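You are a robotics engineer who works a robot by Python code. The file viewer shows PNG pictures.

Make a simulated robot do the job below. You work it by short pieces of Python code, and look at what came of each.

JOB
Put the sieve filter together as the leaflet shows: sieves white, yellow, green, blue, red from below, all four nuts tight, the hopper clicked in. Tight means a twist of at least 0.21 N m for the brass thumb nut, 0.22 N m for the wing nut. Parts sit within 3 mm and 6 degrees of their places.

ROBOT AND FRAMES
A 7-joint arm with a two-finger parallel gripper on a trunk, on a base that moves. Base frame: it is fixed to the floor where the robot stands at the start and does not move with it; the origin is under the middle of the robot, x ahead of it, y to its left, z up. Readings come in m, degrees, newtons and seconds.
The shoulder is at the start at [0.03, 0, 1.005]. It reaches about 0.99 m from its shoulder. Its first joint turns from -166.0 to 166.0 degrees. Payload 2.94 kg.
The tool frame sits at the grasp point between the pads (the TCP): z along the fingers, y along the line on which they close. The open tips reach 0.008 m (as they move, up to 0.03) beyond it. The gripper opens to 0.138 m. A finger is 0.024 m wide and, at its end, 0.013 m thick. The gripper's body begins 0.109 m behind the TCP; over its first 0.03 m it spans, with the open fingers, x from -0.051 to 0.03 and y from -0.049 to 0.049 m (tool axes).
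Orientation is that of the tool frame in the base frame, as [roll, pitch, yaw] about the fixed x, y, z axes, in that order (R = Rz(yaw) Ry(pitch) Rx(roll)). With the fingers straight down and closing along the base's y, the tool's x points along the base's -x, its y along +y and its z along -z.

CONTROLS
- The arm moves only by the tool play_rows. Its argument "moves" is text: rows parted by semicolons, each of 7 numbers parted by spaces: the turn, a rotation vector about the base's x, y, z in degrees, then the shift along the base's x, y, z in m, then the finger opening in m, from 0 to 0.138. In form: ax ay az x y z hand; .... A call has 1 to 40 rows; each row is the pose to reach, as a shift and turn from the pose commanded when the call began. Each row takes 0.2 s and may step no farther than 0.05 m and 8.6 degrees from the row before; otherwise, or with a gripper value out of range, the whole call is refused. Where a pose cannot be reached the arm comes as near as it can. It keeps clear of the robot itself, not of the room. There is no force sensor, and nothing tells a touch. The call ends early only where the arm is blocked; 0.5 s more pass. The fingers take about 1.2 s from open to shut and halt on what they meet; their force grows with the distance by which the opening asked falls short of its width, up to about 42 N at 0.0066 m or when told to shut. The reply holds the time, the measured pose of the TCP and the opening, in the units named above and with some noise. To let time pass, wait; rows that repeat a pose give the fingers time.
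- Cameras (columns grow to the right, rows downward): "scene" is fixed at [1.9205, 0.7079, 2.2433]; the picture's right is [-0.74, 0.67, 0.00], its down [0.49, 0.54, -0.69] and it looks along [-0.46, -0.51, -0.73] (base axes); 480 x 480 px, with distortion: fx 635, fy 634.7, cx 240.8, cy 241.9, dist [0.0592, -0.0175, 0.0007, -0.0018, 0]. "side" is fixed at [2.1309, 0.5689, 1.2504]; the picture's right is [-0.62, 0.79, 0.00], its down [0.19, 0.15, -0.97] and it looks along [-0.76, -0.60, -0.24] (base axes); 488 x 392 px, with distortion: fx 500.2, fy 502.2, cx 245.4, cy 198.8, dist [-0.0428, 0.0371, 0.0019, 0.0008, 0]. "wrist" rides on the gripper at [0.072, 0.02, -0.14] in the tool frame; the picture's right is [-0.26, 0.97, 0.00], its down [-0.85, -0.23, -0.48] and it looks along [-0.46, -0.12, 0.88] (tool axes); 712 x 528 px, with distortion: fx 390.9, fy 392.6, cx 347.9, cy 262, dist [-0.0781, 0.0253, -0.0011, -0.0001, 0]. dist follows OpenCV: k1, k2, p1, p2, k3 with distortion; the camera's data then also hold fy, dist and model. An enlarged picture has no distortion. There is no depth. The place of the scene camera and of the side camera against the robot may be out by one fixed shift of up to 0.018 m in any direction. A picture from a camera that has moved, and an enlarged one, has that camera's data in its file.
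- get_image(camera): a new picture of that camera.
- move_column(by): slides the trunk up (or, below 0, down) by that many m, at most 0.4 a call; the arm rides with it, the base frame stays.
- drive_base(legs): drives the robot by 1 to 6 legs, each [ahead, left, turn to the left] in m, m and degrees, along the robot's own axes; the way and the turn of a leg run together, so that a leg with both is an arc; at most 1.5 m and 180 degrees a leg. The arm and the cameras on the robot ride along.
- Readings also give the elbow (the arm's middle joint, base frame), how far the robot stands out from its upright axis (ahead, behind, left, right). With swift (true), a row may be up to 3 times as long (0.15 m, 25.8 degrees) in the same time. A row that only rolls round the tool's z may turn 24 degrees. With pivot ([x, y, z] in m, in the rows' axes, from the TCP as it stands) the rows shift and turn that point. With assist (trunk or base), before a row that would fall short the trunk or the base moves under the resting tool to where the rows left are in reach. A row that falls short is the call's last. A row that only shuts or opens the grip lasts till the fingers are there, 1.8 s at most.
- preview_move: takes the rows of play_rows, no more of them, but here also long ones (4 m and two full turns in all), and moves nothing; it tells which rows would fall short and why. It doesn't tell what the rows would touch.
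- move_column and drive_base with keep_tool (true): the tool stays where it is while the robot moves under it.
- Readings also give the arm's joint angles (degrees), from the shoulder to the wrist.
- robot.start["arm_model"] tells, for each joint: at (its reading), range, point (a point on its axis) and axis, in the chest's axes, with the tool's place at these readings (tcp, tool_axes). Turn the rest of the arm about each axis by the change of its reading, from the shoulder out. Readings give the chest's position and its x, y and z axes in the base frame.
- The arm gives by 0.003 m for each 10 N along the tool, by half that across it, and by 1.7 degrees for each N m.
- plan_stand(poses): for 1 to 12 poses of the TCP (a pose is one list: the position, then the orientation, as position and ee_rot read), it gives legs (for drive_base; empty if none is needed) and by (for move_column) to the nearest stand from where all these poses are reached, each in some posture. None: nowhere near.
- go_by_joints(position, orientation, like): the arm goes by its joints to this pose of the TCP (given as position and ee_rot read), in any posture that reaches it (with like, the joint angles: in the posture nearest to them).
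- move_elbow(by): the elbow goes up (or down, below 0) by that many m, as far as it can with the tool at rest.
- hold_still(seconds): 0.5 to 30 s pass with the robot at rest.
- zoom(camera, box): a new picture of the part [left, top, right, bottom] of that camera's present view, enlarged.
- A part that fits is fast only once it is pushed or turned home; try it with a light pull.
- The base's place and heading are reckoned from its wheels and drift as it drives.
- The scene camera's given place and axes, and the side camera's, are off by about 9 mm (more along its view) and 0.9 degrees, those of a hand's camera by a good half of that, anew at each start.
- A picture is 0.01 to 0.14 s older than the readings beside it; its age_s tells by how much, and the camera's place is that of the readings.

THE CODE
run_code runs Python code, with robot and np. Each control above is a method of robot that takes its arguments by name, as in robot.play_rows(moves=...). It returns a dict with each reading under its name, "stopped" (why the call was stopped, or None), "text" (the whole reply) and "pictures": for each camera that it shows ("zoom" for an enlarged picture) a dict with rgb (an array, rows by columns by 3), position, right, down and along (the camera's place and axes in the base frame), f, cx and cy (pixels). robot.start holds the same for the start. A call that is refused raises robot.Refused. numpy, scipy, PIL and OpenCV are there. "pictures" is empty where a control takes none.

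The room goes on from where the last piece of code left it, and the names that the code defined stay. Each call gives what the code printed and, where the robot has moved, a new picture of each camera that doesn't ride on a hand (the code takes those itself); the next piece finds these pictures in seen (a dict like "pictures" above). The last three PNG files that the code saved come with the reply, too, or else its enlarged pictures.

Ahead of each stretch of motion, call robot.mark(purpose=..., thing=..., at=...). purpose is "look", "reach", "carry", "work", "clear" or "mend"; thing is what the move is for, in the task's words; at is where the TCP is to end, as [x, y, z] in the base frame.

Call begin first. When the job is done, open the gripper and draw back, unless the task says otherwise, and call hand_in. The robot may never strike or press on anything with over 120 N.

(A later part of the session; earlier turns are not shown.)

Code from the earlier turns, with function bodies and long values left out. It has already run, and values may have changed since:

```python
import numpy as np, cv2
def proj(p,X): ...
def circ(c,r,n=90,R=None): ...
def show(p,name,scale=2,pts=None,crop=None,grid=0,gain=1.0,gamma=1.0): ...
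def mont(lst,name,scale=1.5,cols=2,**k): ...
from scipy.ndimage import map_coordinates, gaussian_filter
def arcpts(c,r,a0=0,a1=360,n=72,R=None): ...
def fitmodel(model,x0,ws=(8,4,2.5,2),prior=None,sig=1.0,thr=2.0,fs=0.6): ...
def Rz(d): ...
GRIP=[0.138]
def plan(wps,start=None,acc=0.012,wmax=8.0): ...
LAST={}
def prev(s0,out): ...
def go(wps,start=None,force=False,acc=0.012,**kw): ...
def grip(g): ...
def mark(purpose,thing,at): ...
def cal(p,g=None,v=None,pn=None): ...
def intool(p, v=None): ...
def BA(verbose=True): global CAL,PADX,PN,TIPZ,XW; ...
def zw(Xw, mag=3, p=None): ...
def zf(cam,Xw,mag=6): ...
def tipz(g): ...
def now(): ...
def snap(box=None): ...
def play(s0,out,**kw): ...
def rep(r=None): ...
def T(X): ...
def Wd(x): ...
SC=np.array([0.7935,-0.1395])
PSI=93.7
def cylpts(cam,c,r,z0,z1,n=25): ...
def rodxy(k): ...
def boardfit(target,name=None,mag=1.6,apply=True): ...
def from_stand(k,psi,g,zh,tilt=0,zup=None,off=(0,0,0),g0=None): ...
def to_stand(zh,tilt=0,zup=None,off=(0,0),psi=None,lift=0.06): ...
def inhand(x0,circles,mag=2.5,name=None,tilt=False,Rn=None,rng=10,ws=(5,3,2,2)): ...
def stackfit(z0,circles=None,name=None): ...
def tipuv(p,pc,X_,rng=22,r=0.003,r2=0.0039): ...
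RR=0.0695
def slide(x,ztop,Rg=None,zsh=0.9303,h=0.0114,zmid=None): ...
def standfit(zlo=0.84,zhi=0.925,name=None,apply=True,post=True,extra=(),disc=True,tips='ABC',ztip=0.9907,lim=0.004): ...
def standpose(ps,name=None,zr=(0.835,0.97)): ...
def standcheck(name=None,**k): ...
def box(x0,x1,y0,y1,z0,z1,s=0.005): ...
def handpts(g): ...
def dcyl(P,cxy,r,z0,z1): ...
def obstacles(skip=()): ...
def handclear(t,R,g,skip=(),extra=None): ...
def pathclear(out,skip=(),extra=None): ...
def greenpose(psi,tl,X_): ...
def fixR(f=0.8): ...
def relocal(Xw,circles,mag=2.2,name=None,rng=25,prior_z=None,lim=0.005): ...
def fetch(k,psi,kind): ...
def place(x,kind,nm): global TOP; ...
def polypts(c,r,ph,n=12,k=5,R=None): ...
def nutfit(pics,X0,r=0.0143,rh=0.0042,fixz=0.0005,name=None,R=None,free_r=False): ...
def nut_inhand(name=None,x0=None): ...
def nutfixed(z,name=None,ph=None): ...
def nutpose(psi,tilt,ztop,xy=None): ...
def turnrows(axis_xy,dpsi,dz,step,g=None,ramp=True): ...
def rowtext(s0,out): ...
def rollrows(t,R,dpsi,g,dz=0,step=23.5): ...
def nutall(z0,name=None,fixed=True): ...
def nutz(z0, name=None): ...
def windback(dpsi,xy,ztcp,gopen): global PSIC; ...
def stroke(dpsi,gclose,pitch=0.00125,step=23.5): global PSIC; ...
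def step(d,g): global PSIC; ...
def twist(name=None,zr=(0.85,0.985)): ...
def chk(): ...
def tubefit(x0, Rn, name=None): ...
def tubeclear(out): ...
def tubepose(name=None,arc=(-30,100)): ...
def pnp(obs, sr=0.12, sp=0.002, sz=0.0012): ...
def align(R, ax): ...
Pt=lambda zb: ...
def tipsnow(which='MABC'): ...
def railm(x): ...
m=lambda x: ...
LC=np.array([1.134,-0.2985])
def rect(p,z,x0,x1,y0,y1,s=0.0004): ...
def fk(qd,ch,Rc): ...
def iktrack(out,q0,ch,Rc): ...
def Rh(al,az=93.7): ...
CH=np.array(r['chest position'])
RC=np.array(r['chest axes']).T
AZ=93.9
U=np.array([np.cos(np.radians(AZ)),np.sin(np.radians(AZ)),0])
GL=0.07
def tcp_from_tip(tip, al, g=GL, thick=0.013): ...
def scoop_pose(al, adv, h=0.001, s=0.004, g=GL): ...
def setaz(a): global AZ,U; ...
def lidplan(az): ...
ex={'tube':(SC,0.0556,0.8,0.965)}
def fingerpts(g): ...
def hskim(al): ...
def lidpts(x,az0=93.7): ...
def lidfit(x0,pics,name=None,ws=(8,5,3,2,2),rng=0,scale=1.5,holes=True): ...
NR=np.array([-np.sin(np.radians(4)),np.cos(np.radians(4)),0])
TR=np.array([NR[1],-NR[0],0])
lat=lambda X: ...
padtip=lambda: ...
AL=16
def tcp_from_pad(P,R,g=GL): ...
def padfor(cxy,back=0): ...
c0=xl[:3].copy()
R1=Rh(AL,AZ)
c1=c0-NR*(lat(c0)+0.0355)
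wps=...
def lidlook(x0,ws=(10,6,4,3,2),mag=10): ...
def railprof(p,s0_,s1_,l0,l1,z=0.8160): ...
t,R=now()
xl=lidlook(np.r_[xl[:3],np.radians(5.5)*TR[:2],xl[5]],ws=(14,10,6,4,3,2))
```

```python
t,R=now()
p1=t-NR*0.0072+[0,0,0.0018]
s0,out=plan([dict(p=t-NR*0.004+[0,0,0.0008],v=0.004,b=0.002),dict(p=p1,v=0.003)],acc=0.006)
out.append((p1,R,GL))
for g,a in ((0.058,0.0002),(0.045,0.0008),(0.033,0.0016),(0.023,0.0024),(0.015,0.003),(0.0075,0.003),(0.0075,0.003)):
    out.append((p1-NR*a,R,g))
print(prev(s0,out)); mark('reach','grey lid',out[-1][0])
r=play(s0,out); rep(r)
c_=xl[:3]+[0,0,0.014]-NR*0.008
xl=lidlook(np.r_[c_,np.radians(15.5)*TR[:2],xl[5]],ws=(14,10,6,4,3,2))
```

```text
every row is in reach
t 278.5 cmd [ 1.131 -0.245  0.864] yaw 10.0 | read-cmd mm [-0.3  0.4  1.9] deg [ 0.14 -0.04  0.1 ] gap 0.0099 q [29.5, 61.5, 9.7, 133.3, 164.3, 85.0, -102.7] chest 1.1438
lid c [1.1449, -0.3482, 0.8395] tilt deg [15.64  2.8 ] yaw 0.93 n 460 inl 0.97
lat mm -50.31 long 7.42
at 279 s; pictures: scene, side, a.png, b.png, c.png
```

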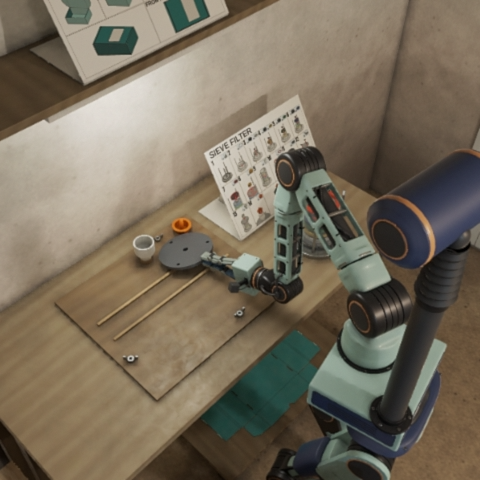

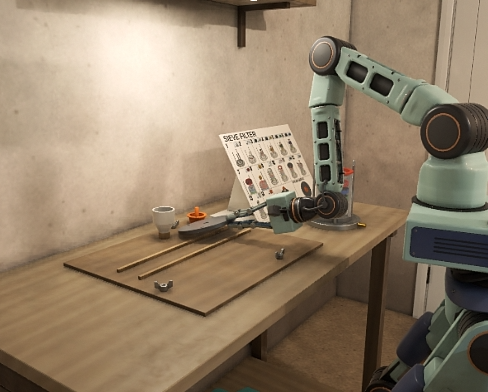

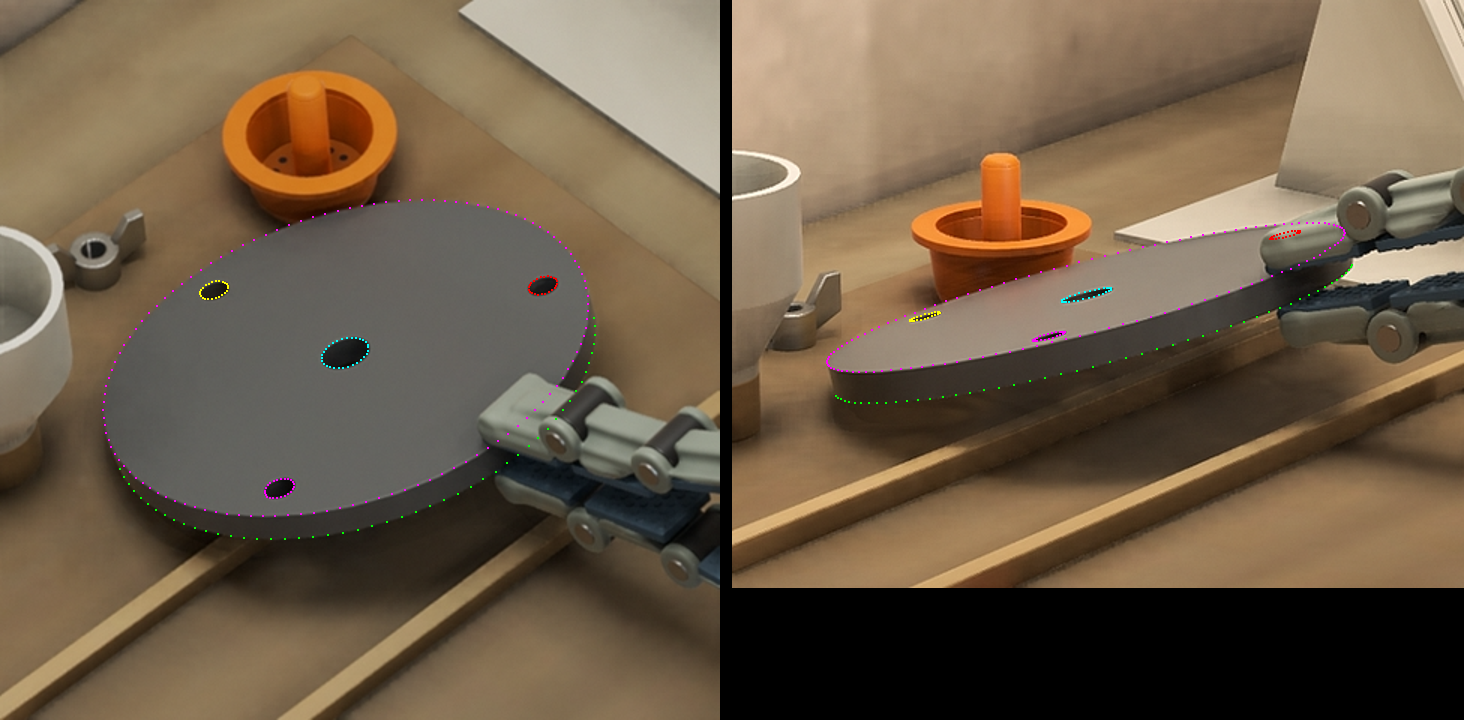

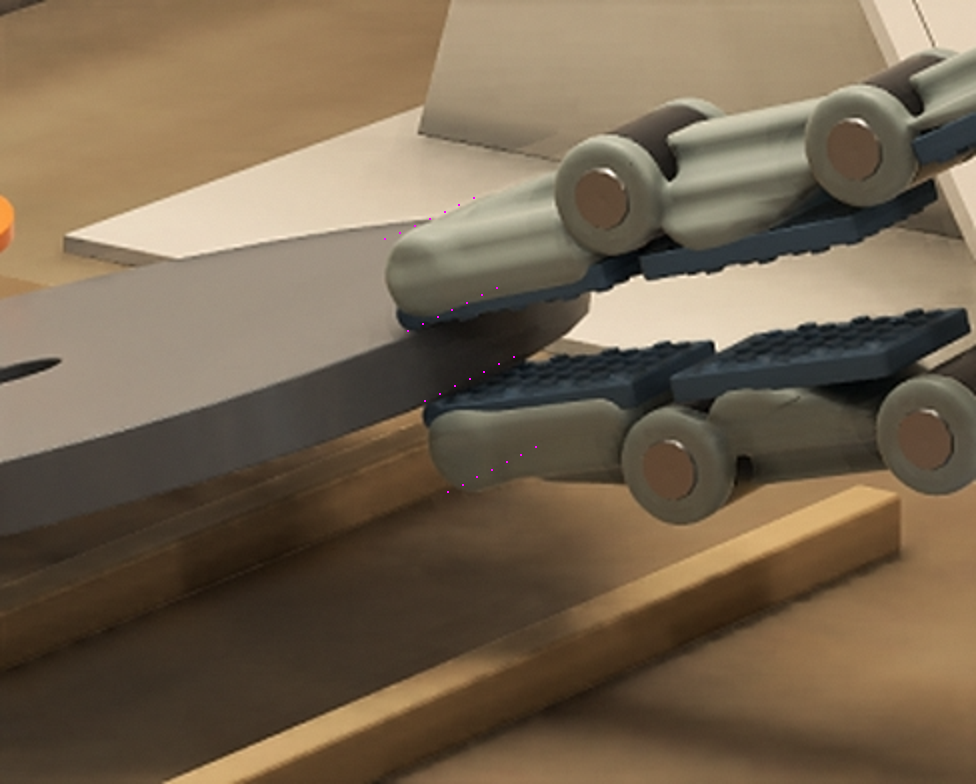

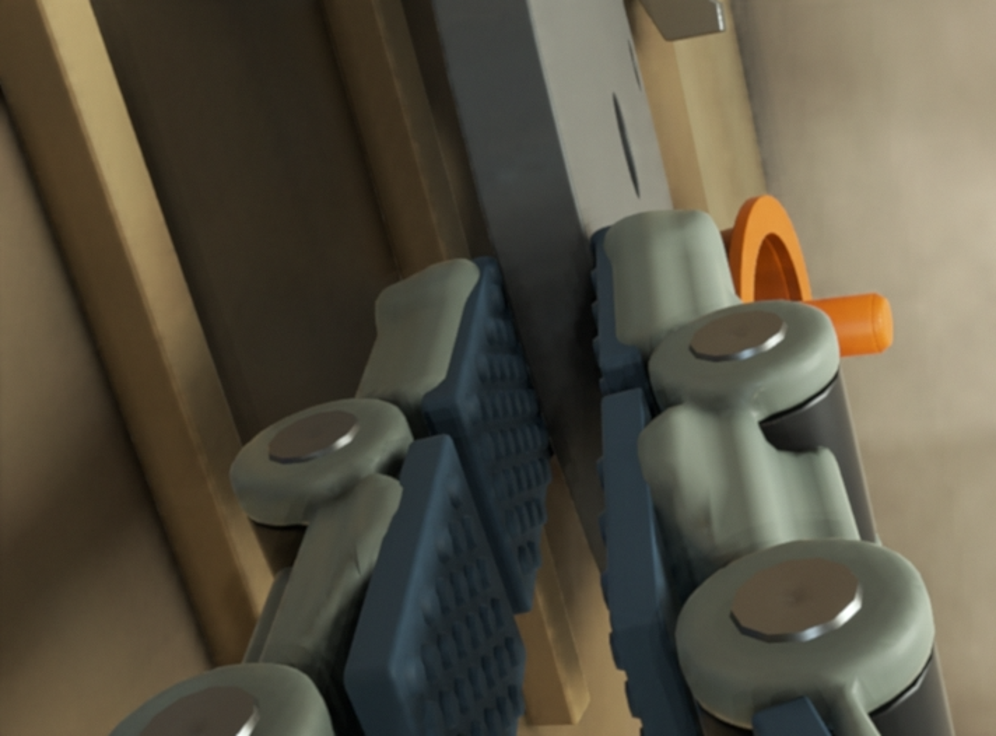

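```python
ci,Ri,Hi=lidpts(xl); print('lid in tool',T(ci)*1e3,'depth mm',(tipz(0.01)-(T(ci)[2]-0.0831))*1e3)
t,R=now(); pe=t+NR*0.105-TR*0.025
wps=[dict(p=t+NR*0.05-TR*0.012+[0,0,0.009],v=0.018,b=0.03),dict(p=pe+[0,0,0.010]-NR*0.002,v=0.018,b=0.006),dict(p=pe+[0,0,-0.001],v=0.008)]
s0,out=plan(wps,acc=0.006); print(len(out),[handclear(x,R,0.01,skip=('lid',)) for x,R,g in out[::3]])
mark('carry','grey lid',pe)
go(wps,acc=0.006)
xl=lidlook(np.r_[xl[:3]+pe-t,xl[3:]],ws=(10,6,4,3,2))
ci,Ri,Hi=lidpts(xl); print('lid in tool',T(ci)*1e3,'depth mm',(tipz(0.01)-(T(ci)[2]-0.0831))*1e3)
B=circ(ci-Ri[:,2]*0.0099,0.0831,360,Ri); print('far edge lat',min(lat(b) for b in B)*1e3,'z',B[:,2].min())
```

```text
lid in tool [ -3.982   4.961 107.273] depth mm 3.726603208486279
9 [(0.0339, 'body', 'wn2'), (0.0391, 'body', 'wn2'), (0.0558, 'finger-', 'wn2')]
t 280.8 cmd [ 1.098 -0.142  0.863] yaw 10.0 | read-cmd mm [-0.1  0.8  1.8] deg [0.25 0.01 0.03] gap 0.0099 q [42.9, 67.8, 8.9, 146.3, 150.4, 98.7, -114.5] chest 1.1442
lid c [1.1117, -0.2451, 0.8393] tilt deg [15.59  2.85] yaw 0.25 n 455 inl 0.96
lat mm 54.79 long -18.49
lid in tool [ -4.877   5.697 106.864] depth mm 4.135959691180746
far edge lat -22.504109396805063 z 0.8070792266774974
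at 281 s; pictures: scene, side, a.png, b.png, c.png
```

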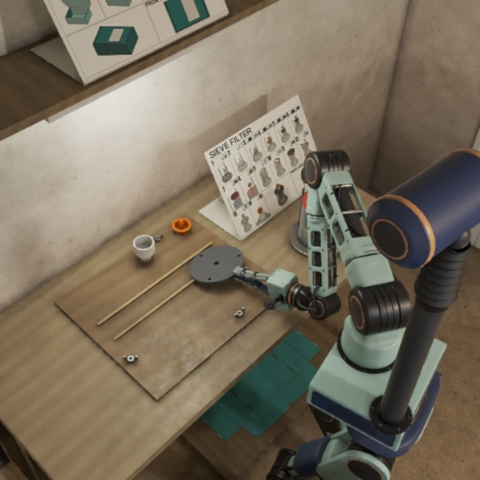

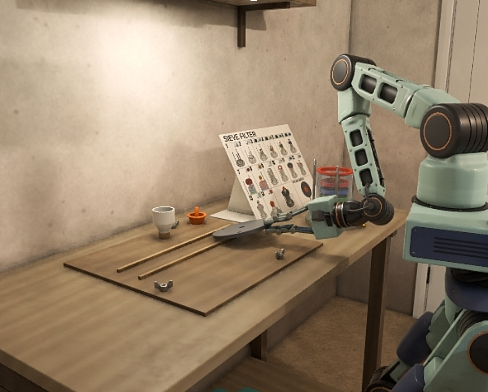

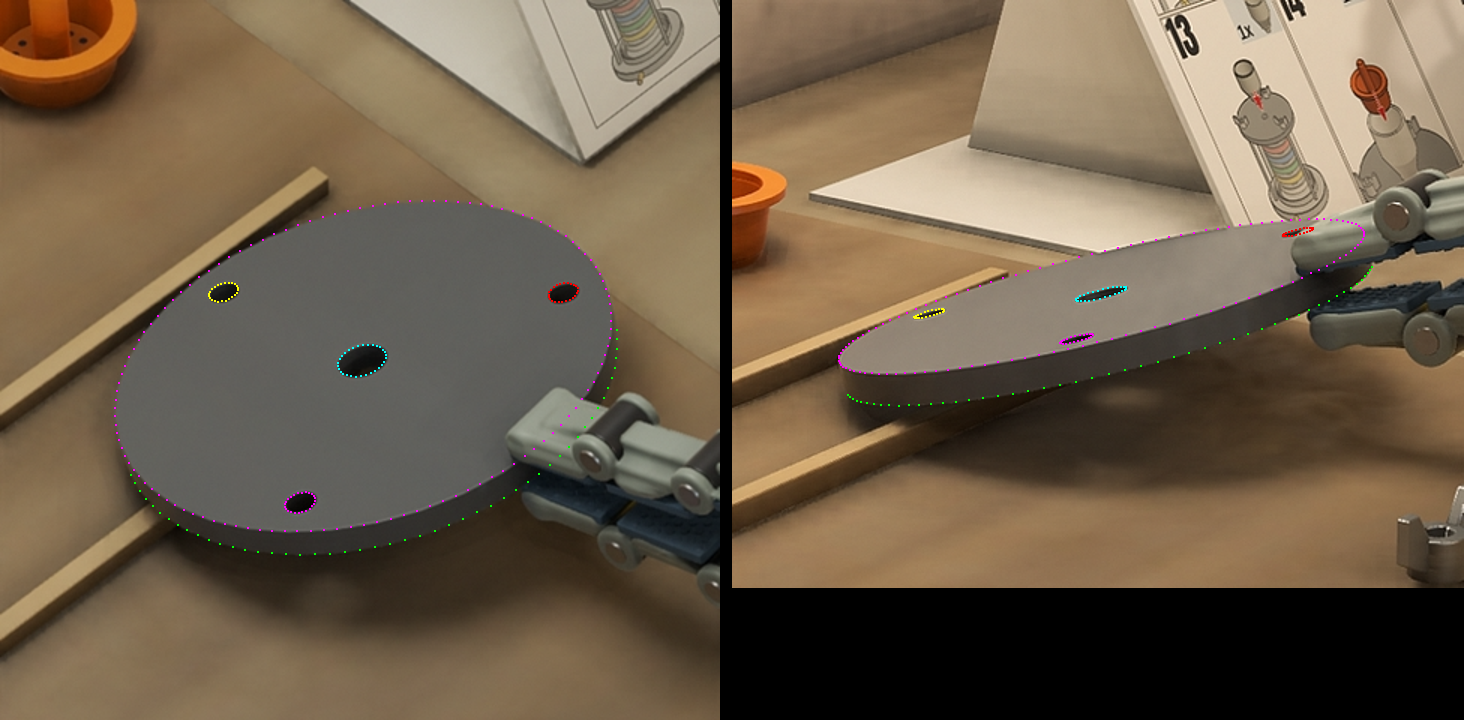

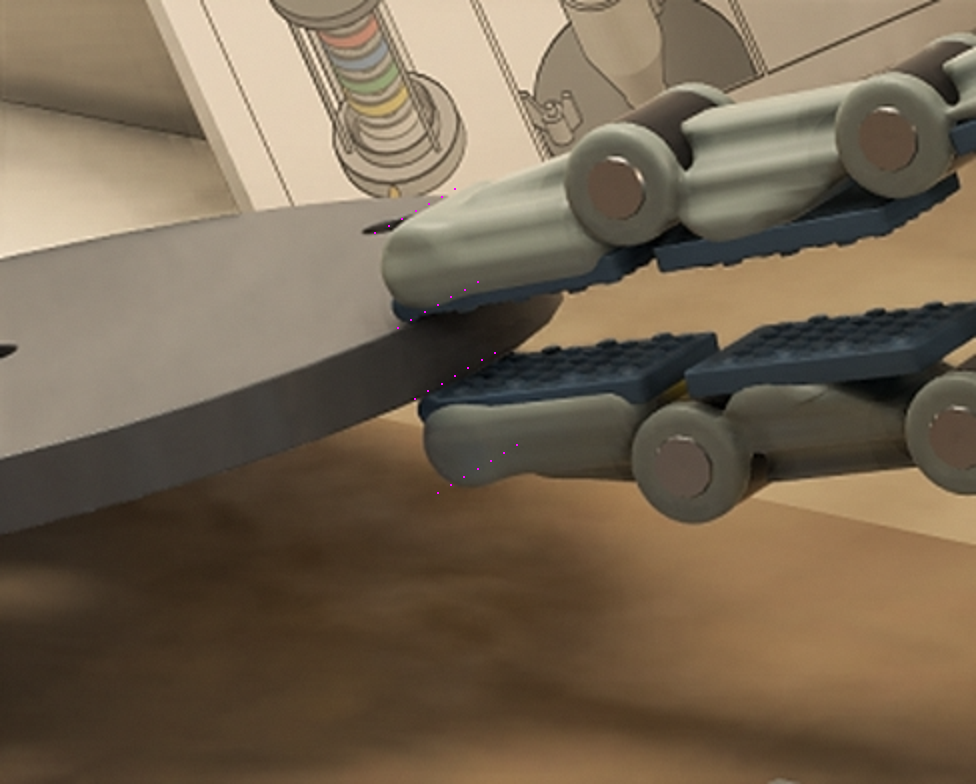

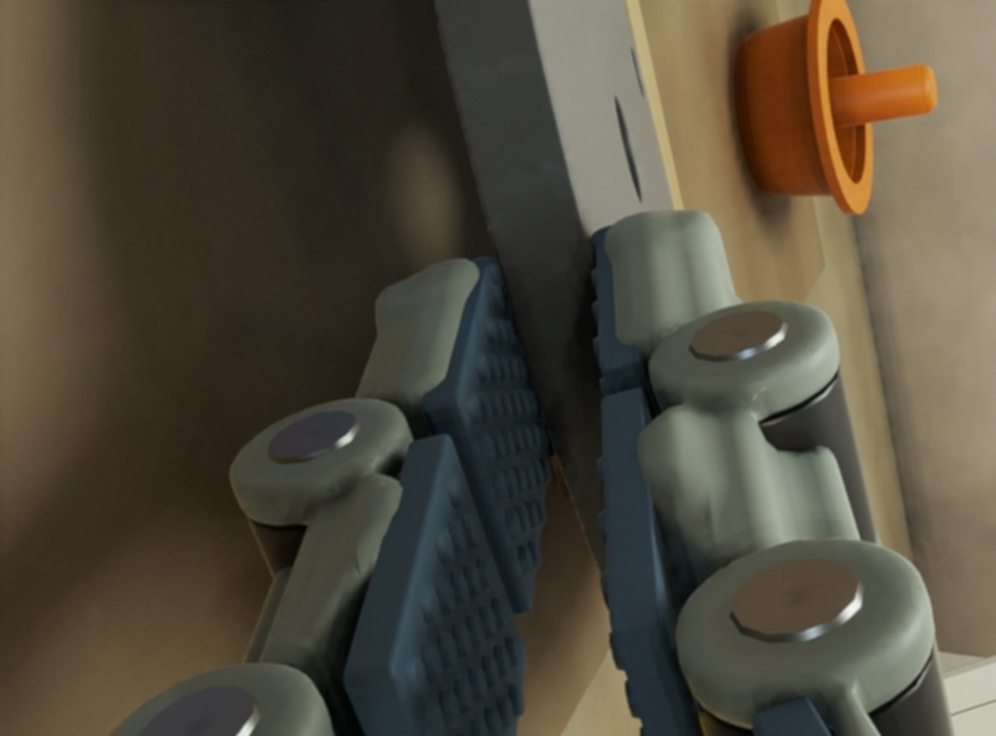

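```python
t,R=now(); pa_=t-NR*0.0033; zt=R[:,2]
out=[(t-NR*0.0015,R,0.0075),(pa_,R,0.0075)]
for a in (0.001,0.004,0.008,0.012,0.016,0.0185,0.0195): out.append((pa_+zt*a,R,0.019))
pe=out[-1][0]; out+=[(pe,R,0.019)]
print(prev((t,R),out)); mark('reach','grey lid',pe)
r=play((t,R),out); rep(r)
xl=lidlook(np.r_[xl[:3]-NR*0.0033-[0,0,0.002],xl[3:5]*14.5/15.9,xl[5]],ws=(10,6,4,3,2))
ci,Ri,Hi=lidpts(xl); print('lid in tool',T(ci)*1e3,'depth mm',(tipz(0.01)-(T(ci)[2]-0.0831))*1e3)
```

```text
every row is in reach
t 283.2 cmd [ 1.102 -0.163  0.858] yaw 10.0 | read-cmd mm [0.4 0.3 1.9] deg [ 0.31  0.08 -0.  ] gap 0.0192 q [45.5, 68.2, 13.0, 143.1, 151.4, 93.9, -116.2] chest 1.1442
lid c [1.1127, -0.2471, 0.8368] tilt deg [13.77  2.52] yaw -0.48 n 453 inl 0.94
lat mm 52.74 long -17.67
lid in tool [-3.922  2.974 86.941] depth mm 24.05872631869238
at 283 s; pictures: scene, side, a.png, b.png, c.png
```

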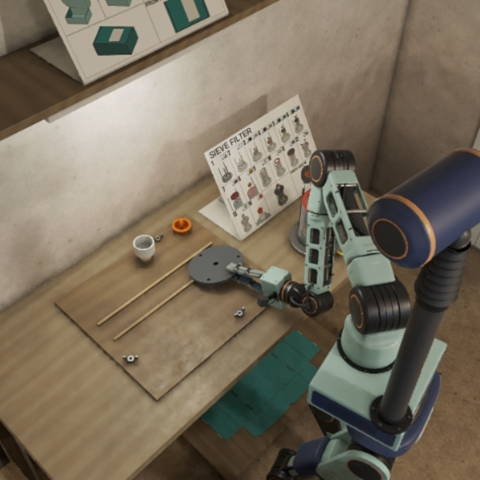

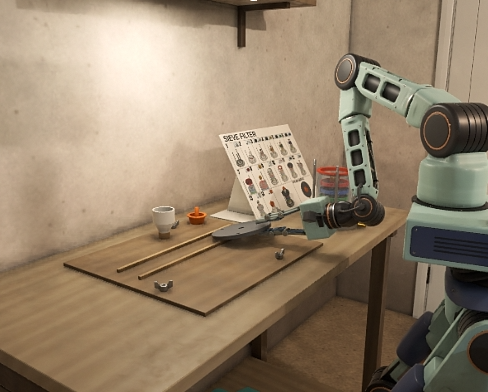

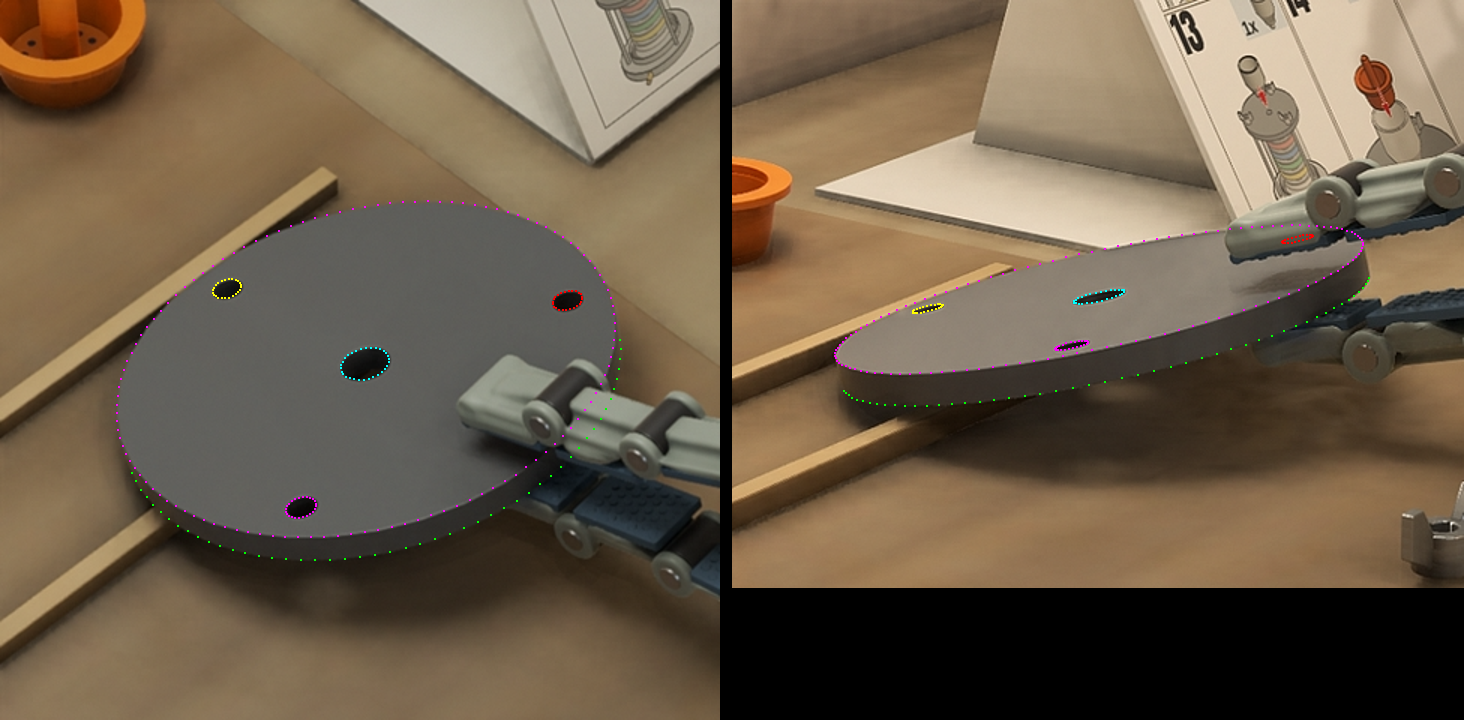

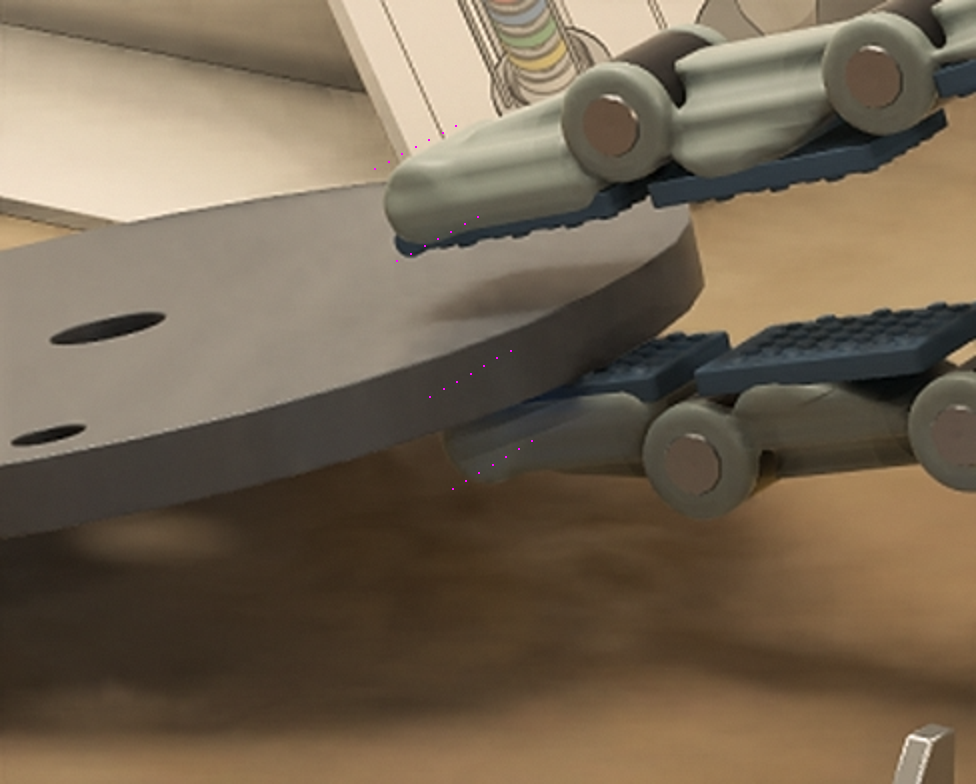

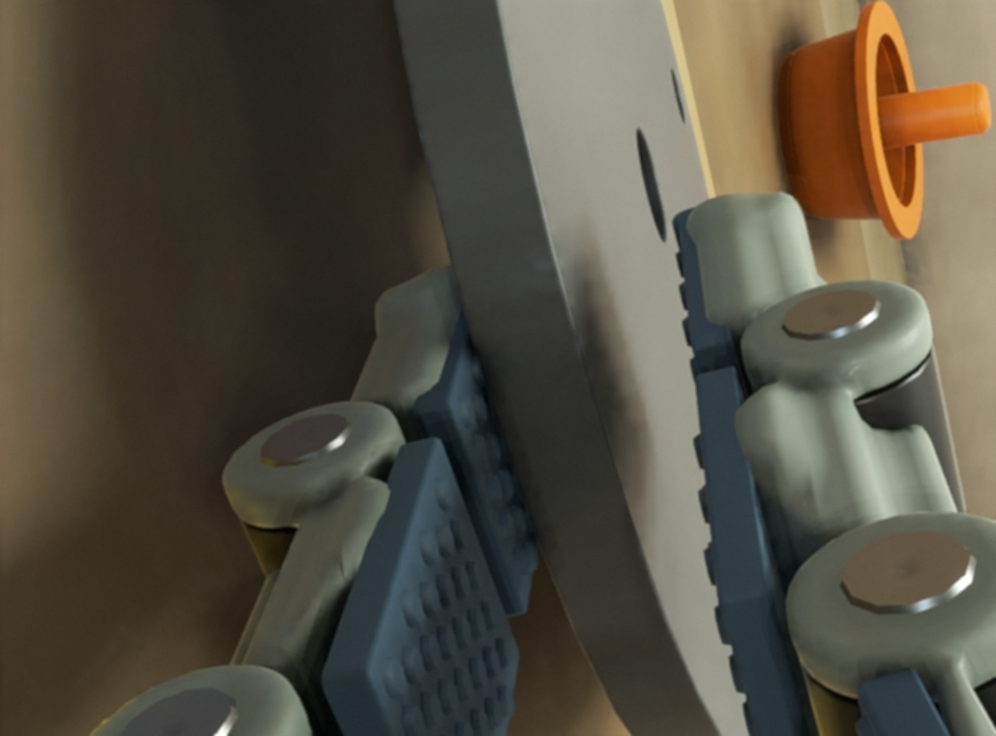

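```python
t,R=now(); LT=np.array([-0.0044,0.005,0.087])   # lid top centre in the tool frame
def tcp_from_lid(cw,R): return np.array(cw)-R@LT
c_=Wd(LT)
Rl=[Rh(8,102),Rh(2,110),Rh(0,114),Rh(0,100.5),Rh(0,100.5)]
Cl=[c_+[-0.002,0.004,0.035],[1.085,-0.245,0.945],[1.00,-0.215,1.04],np.r_[SC+[0.01,-0.002],1.04],np.r_[SC,1.017]]
wps=[dict(p=tcp_from_lid(cw,Rw),R=Rw,v=v,b=b) for cw,Rw,v,b in zip(Cl,Rl,(0.015,0.03,0.03,0.03,0.012),(0.015,0.04,0.05,0.02,0))]
GRIP[0]=0.002
s0,out=plan(wps,acc=0.006); print(len(out),prev(s0,out))
print(np.round(iktrack(out,LAST['r']['joint angles'],CH,RC)[::2],2))
la,lb,lc_=np.array([0.975,-0.2855,0.80]),np.array([0.988,-0.436,1.068]),np.array([0.569,-0.463,1.067]); ln=np.cross(lb-la,lc_-lb); ln/=np.linalg.norm(ln); ln*=np.sign(ln[1])
for x,Rw,g in out[::2]:
    P=circ(LT-[0,0.01,0],0.0831,72,np.array([[1,0,0],[0,0,1],[0,-1,0.]]))@Rw.T+x
    m_=P[:,0]<1.0
    print(np.round(x,3),'leaf',round(((P[m_]-la)@ln).min(),3) if m_.any() else None,'rods',round(min(dcyl(P,rodxy(k),0.004,0.8,0.991).min() for k in 'ABC'),3),handclear(x,Rw,0.01,skip=('lid',),extra=ex))
GRIP[0]=0.019
```

```text
20 every row is in reach
[[  45.69   68.74   12.61  142.54  149.83   95.2  -116.24    0.      0.93   -0.01    1.24    1.05    0.1     0.93]
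 [  46.75   70.49   10.08  141.71  142.78  100.83 -116.87    0.      0.92   -0.01    1.23    1.04    0.1     0.92]
 [  50.03   63.09    3.73  141.17  129.4    99.29 -110.65    0.01    0.91    0.01    1.28    0.99    0.1     0.94]
 [  53.94   54.52   -2.    140.76  118.52   97.45 -102.56    0.      0.9     0.05    1.32    0.93    0.1     0.98]
 [  57.91   46.85   -7.17  139.47  109.36   96.49  -93.98    0.      0.9     0.08    1.36    0.88    0.11    1.01]
 [  62.57   43.58  -11.69  136.82  103.02   97.78  -88.02    0.      0.89    0.11    1.38    0.84    0.13    1.03]
 [  67.47   44.35  -15.2   133.88  100.38   99.92  -85.41    0.      0.88    0.13    1.38    0.8     0.16    1.04]
 [  71.89   45.61  -17.92  129.96   99.03  101.73  -82.37    0.      0.86    0.15    1.37    0.77    0.19    1.04]
 [  74.63   46.92  -19.23  126.99   99.03  102.73  -80.41    0.      0.85    0.16    1.36    0.75    0.21    1.03]
 [  75.85   50.28  -19.11  124.02   98.91  103.46  -80.76    0.      0.83    0.16    1.35    0.73    0.21    1.02]]
[ 1.101 -0.162  0.862] leaf None rods 0.211 (0.0529, 'body', 'wn2')
[ 1.096 -0.159  0.879] leaf None rods 0.208 (0.061, 'body', 'wn2')
[ 1.07  -0.16   0.925] leaf None rods 0.193 (0.1064, 'body', 'wn2')
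[ 1.032 -0.153  0.971] leaf 0.074 rods 0.161 (0.0936, 'backcam', 'rodC')
[ 0.99  -0.14   1.012] leaf 0.086 rods 0.122 (0.0603, 'backcam', 'rodC')
[ 0.939 -0.12   1.034] leaf 0.112 rods 0.077 (0.0558, 'finger-', 'rodC')
[ 0.884 -0.096  1.035] leaf 0.136 rods 0.04 (0.0195, 'finger-', 'rodC')
[ 0.831 -0.073  1.035] leaf 0.159 rods 0.04 (0.0255, 'finger-', 'rodC')
[ 0.797 -0.058  1.033] leaf 0.172 rods 0.037 (0.0444, 'finger-', 'rodC')
[ 0.784 -0.054  1.016] leaf 0.168 rods 0.022 (0.0327, 'finger-', 'tube')
at 283 s; pictures: scene, side
```

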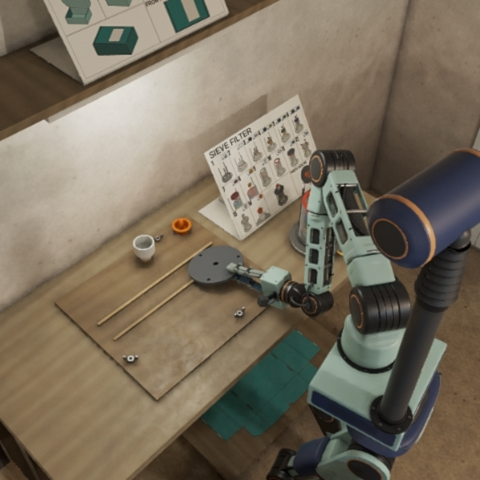

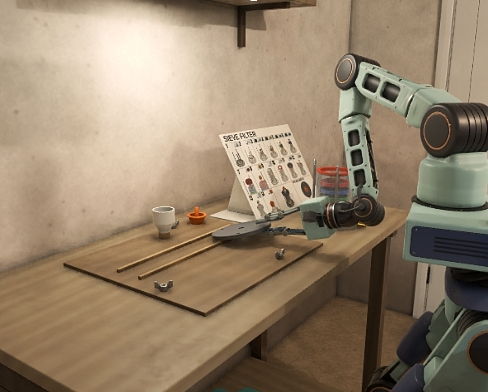

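```python
grip(0.002)
mark('carry','grey lid',wps[-1]['p'])
go(wps,acc=0.006)
x0=np.r_[SC,1.017,0,0,0]
pics=[cal(zf('scene',x0[:3],6)),cal(zf('side',x0[:3]-[0,0,0.015],6))]
xl=lidfit(x0,pics,'a.png',ws=(12,8,5,3,2))
show(pics[1],'b.png',2.4)
w=snap(); show(w,'c.png',1.6)
```

```text
t 284.0 cmd [ 1.102 -0.163  0.858] yaw 10.0 | read-cmd mm [0.2 0.9 2.2] deg [0.33 0.06 0.45] gap 0.0097 q [45.5, 68.0, 12.6, 142.9, 150.7, 93.5, -116.0] chest 1.1442
t 288.4 cmd [ 0.782 -0.053  1.012] yaw 180.0 | read-cmd mm [0.5 1.8 1.8] deg [0.15 0.19 0.27] gap 0.0097 q [82.8, 49.5, -12.1, 123.3, 95.4, 98.2, -81.5] chest 1.1438
lid c [0.7922, -0.1375, 1.0188] tilt deg [-0.48  0.06] yaw -0.18 n 467 inl 0.95
at 288 s; pictures: scene, side, a.png, b.png, c.png
```

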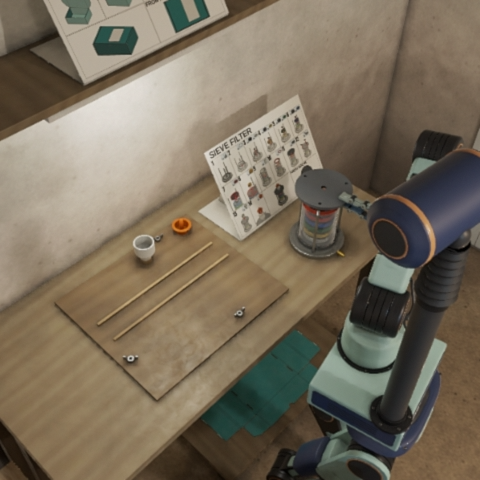

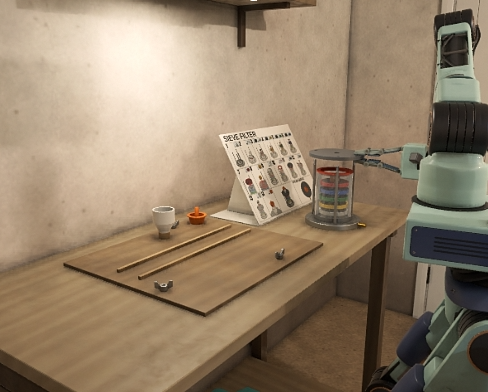

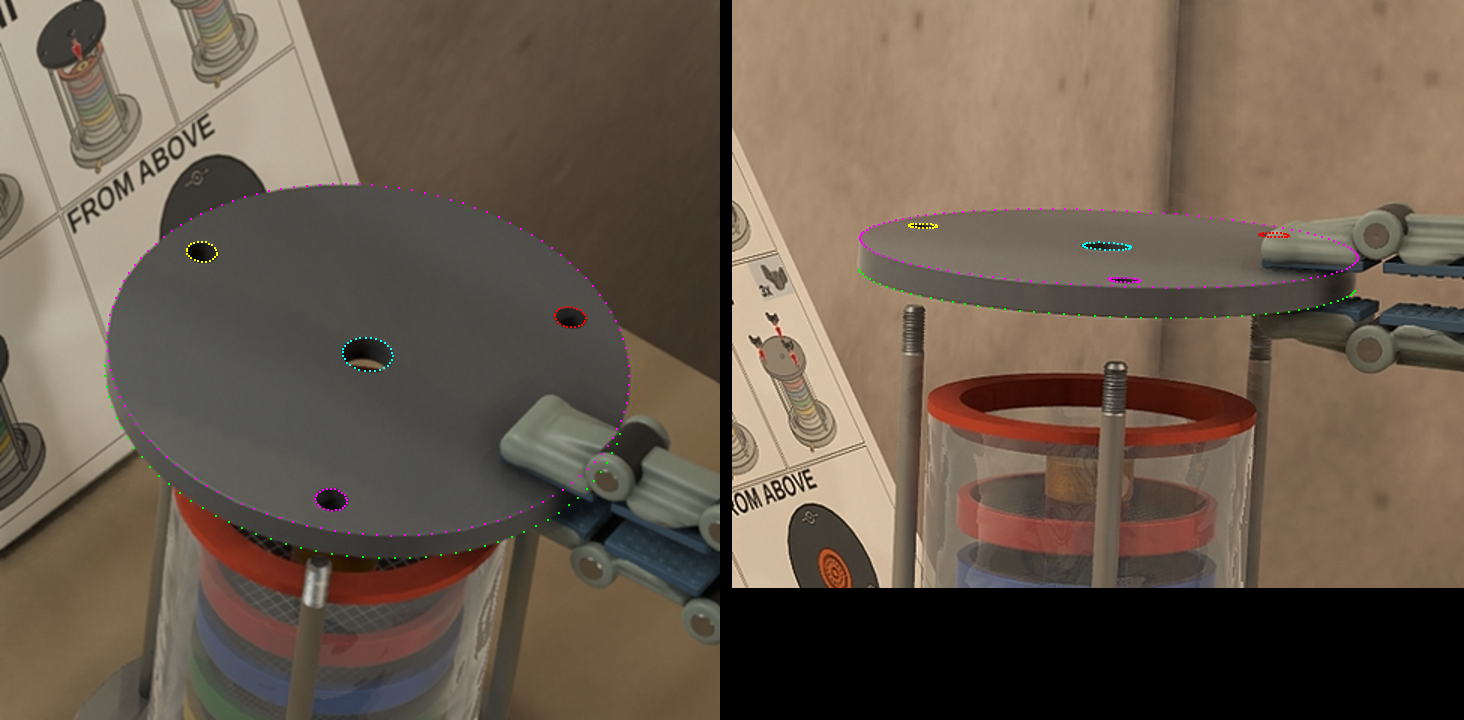

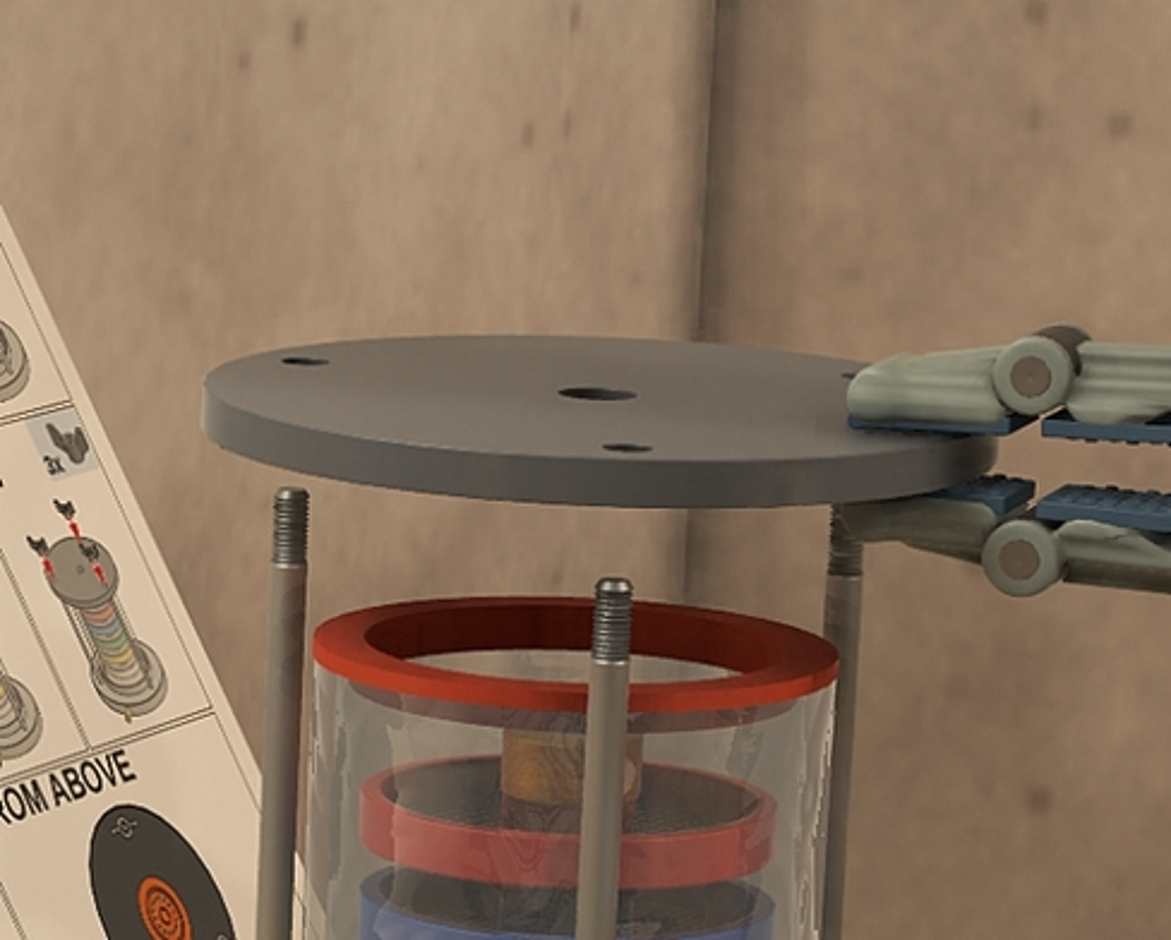

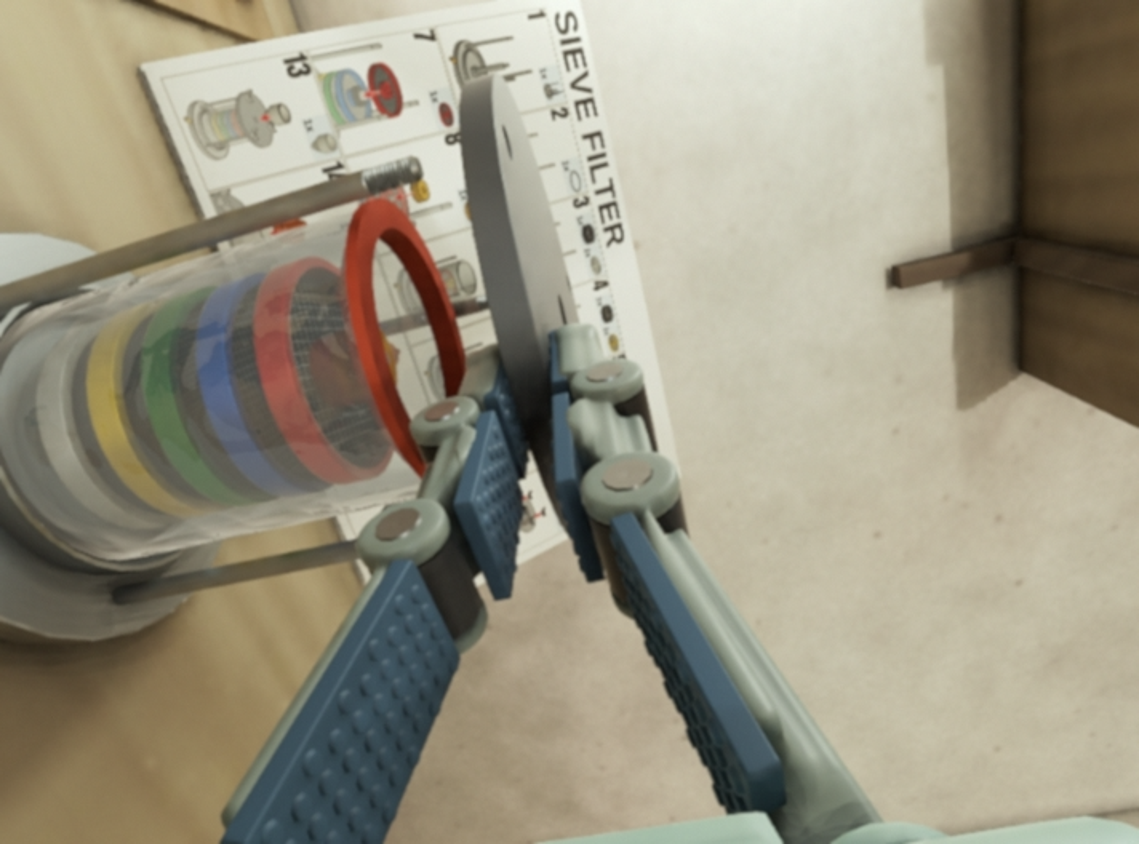

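```python
src='''
def rodfit(pics,name=None,z=(0.90,0.972),seal=True):
    def m(x):
        out=[]
        for p in pics:
            for a in (180,60,-60):
                xy=x[:2]+x[3]*np.array([np.cos(np.radians(PSI+a)+x[2]),np.sin(np.radians(PSI+a)+x[2])])
                out.append((p,*cylpts(p['position'],xy,0.004,*z,n=30)))
            if seal:
                d=np.array(p['position'][:2])-SC; a=np.degrees(np.arctan2(d[1],d[0]))
                out.append((p,*arcpts(np.r_[x[:2],x[4]],0.0556,a-80,a+80,n=40))); out.append((p,*arcpts(np.r_[x[:2],x[4]-0.004],0.0556,a-80,a+80,n=40)))
        return out
    x,i=fitmodel(m,np.r_[SC,0,RR,0.965],(4,3,2,2),prior=lambda x:[(x[3]-0.0695)/0.0002,(x[4]-0.965)/0.001])
    print('stand',np.round(x[:2],4).tolist(),'yaw %.2f'%np.degrees(x[2]),'RR %.4f sealz %.4f'%(x[3],x[4]),i['n'],'%.2f'%i['inl'])
    if name:
        its=m(x); mont([show(p,None,1.5,pts=[it[1] for it in its if it[0] is p]) for p in pics],name,cols=2)
    return x
'''
open('lib12.py','a').write(src); exec(src)
pics=[cal(zf('scene',np.r_[SC,0.975],6)),cal(zf('side',np.r_[SC,0.97],6))]
xs=rodfit(pics,'a.png'); xl=lidfit(xl,pics,None,ws=(3,2,2))
pics=[cal(zf('scene',np.r_[SC,0.98],5.8)),cal(zf('side',np.r_[SC,0.975],5.8))]
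xs2=rodfit(pics); xl2=lidfit(xl,pics,None,ws=(3,2,2))
print(np.round([XW[k][:2]-XW['lid'][:2] for k in('lhA','lhB','lhC')],4).tolist(), np.round([rodxy(k)-SC for k in 'ABC'],4).tolist())
```

```text
stand [0.793, -0.1393] yaw 0.20 RR 0.0694 sealz 0.9649 389 0.93
lid c [0.7922, -0.1376, 1.0188] tilt deg [-0.48  0.06] yaw -0.18 n 476 inl 0.96
stand [0.7931, -0.1392] yaw 0.21 RR 0.0694 sealz 0.9649 394 0.90
lid c [0.7922, -0.1375, 1.0188] tilt deg [-0.47  0.07] yaw -0.21 n 474 inl 0.96
[[0.0045, -0.0693], [-0.0622, 0.0307], [0.0577, 0.0385]] [[0.0045, -0.0694], [-0.0623, 0.0308], [0.0578, 0.0386]]
at 288 s; pictures: a.png
```

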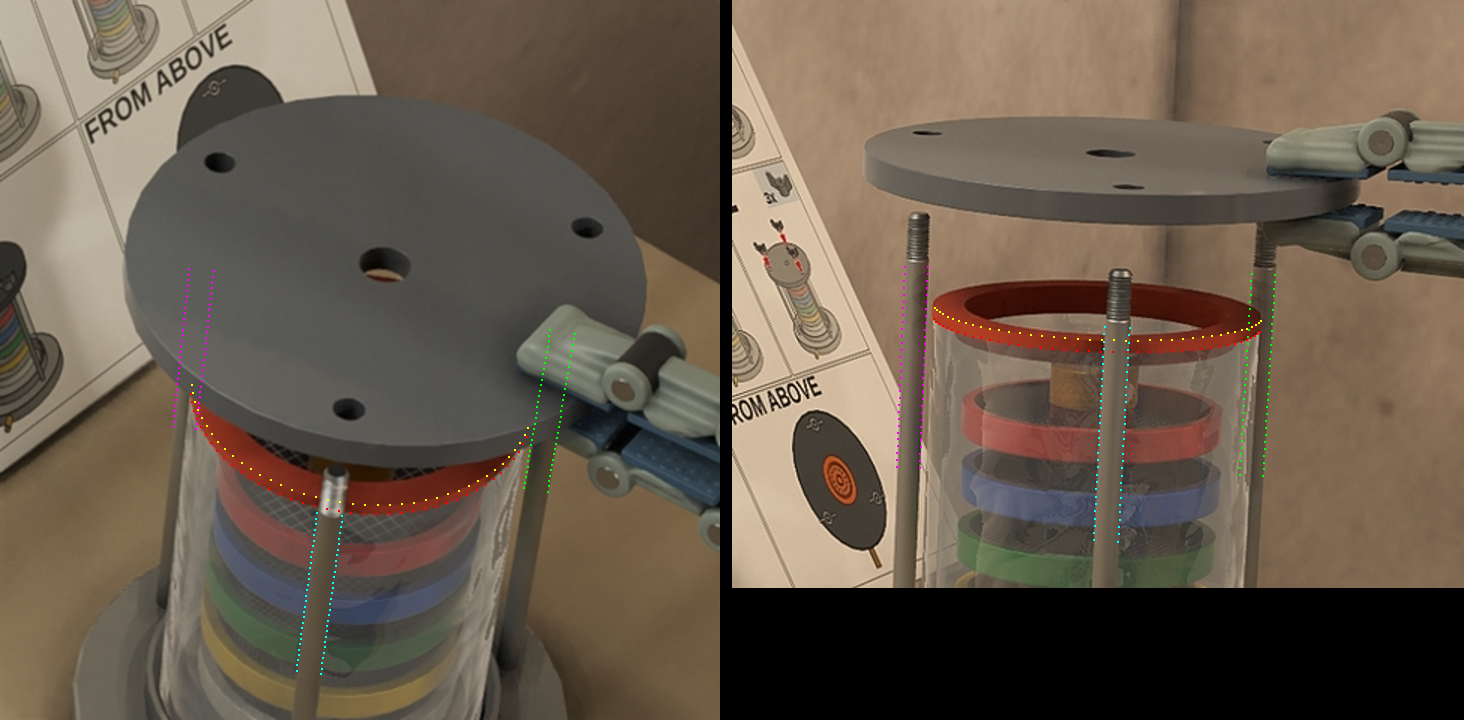

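```python
ST=np.array([0.7933,-0.1394])
def lidmove(xl,ztop,yaw=0.1):
    ci,Ri,Hi=lidpts(xl); Q=Rz(yaw)@Ri.T; t,R=now()
    return np.r_[ST,ztop]+Q@(t-ci),Q@R
p,Rn=lidmove(xl,1.0038)
mark('carry','grey lid',lidmove(xl,0.975)[0])
go([dict(p=p,R=Rn,v=0.008)],acc=0.006)
x0=np.r_[ST,1.0038,0,0,0]
pics=[cal(zf('scene',np.r_[SC,0.985],6)),cal(zf('side',np.r_[SC,0.98],6))]
xl=lidfit(x0,pics,'a.png',ws=(5,3,2,2)); show(pics[1],'b.png',2.4)
```

```text
t 289.4 cmd [ 0.783 -0.055  0.998] yaw -7.5 | read-cmd mm [0.7 0.3 3.7] deg [0.1  0.09 0.08] gap 0.0097 q [82.6, 51.5, -11.8, 122.5, 95.9, 97.9, -82.6] chest 1.1438
lid c [0.7934, -0.1399, 1.0034] tilt deg [-0.08  0.03] yaw -0.2 n 473 inl 0.96
at 289 s; pictures: scene, side, a.png, b.png
```

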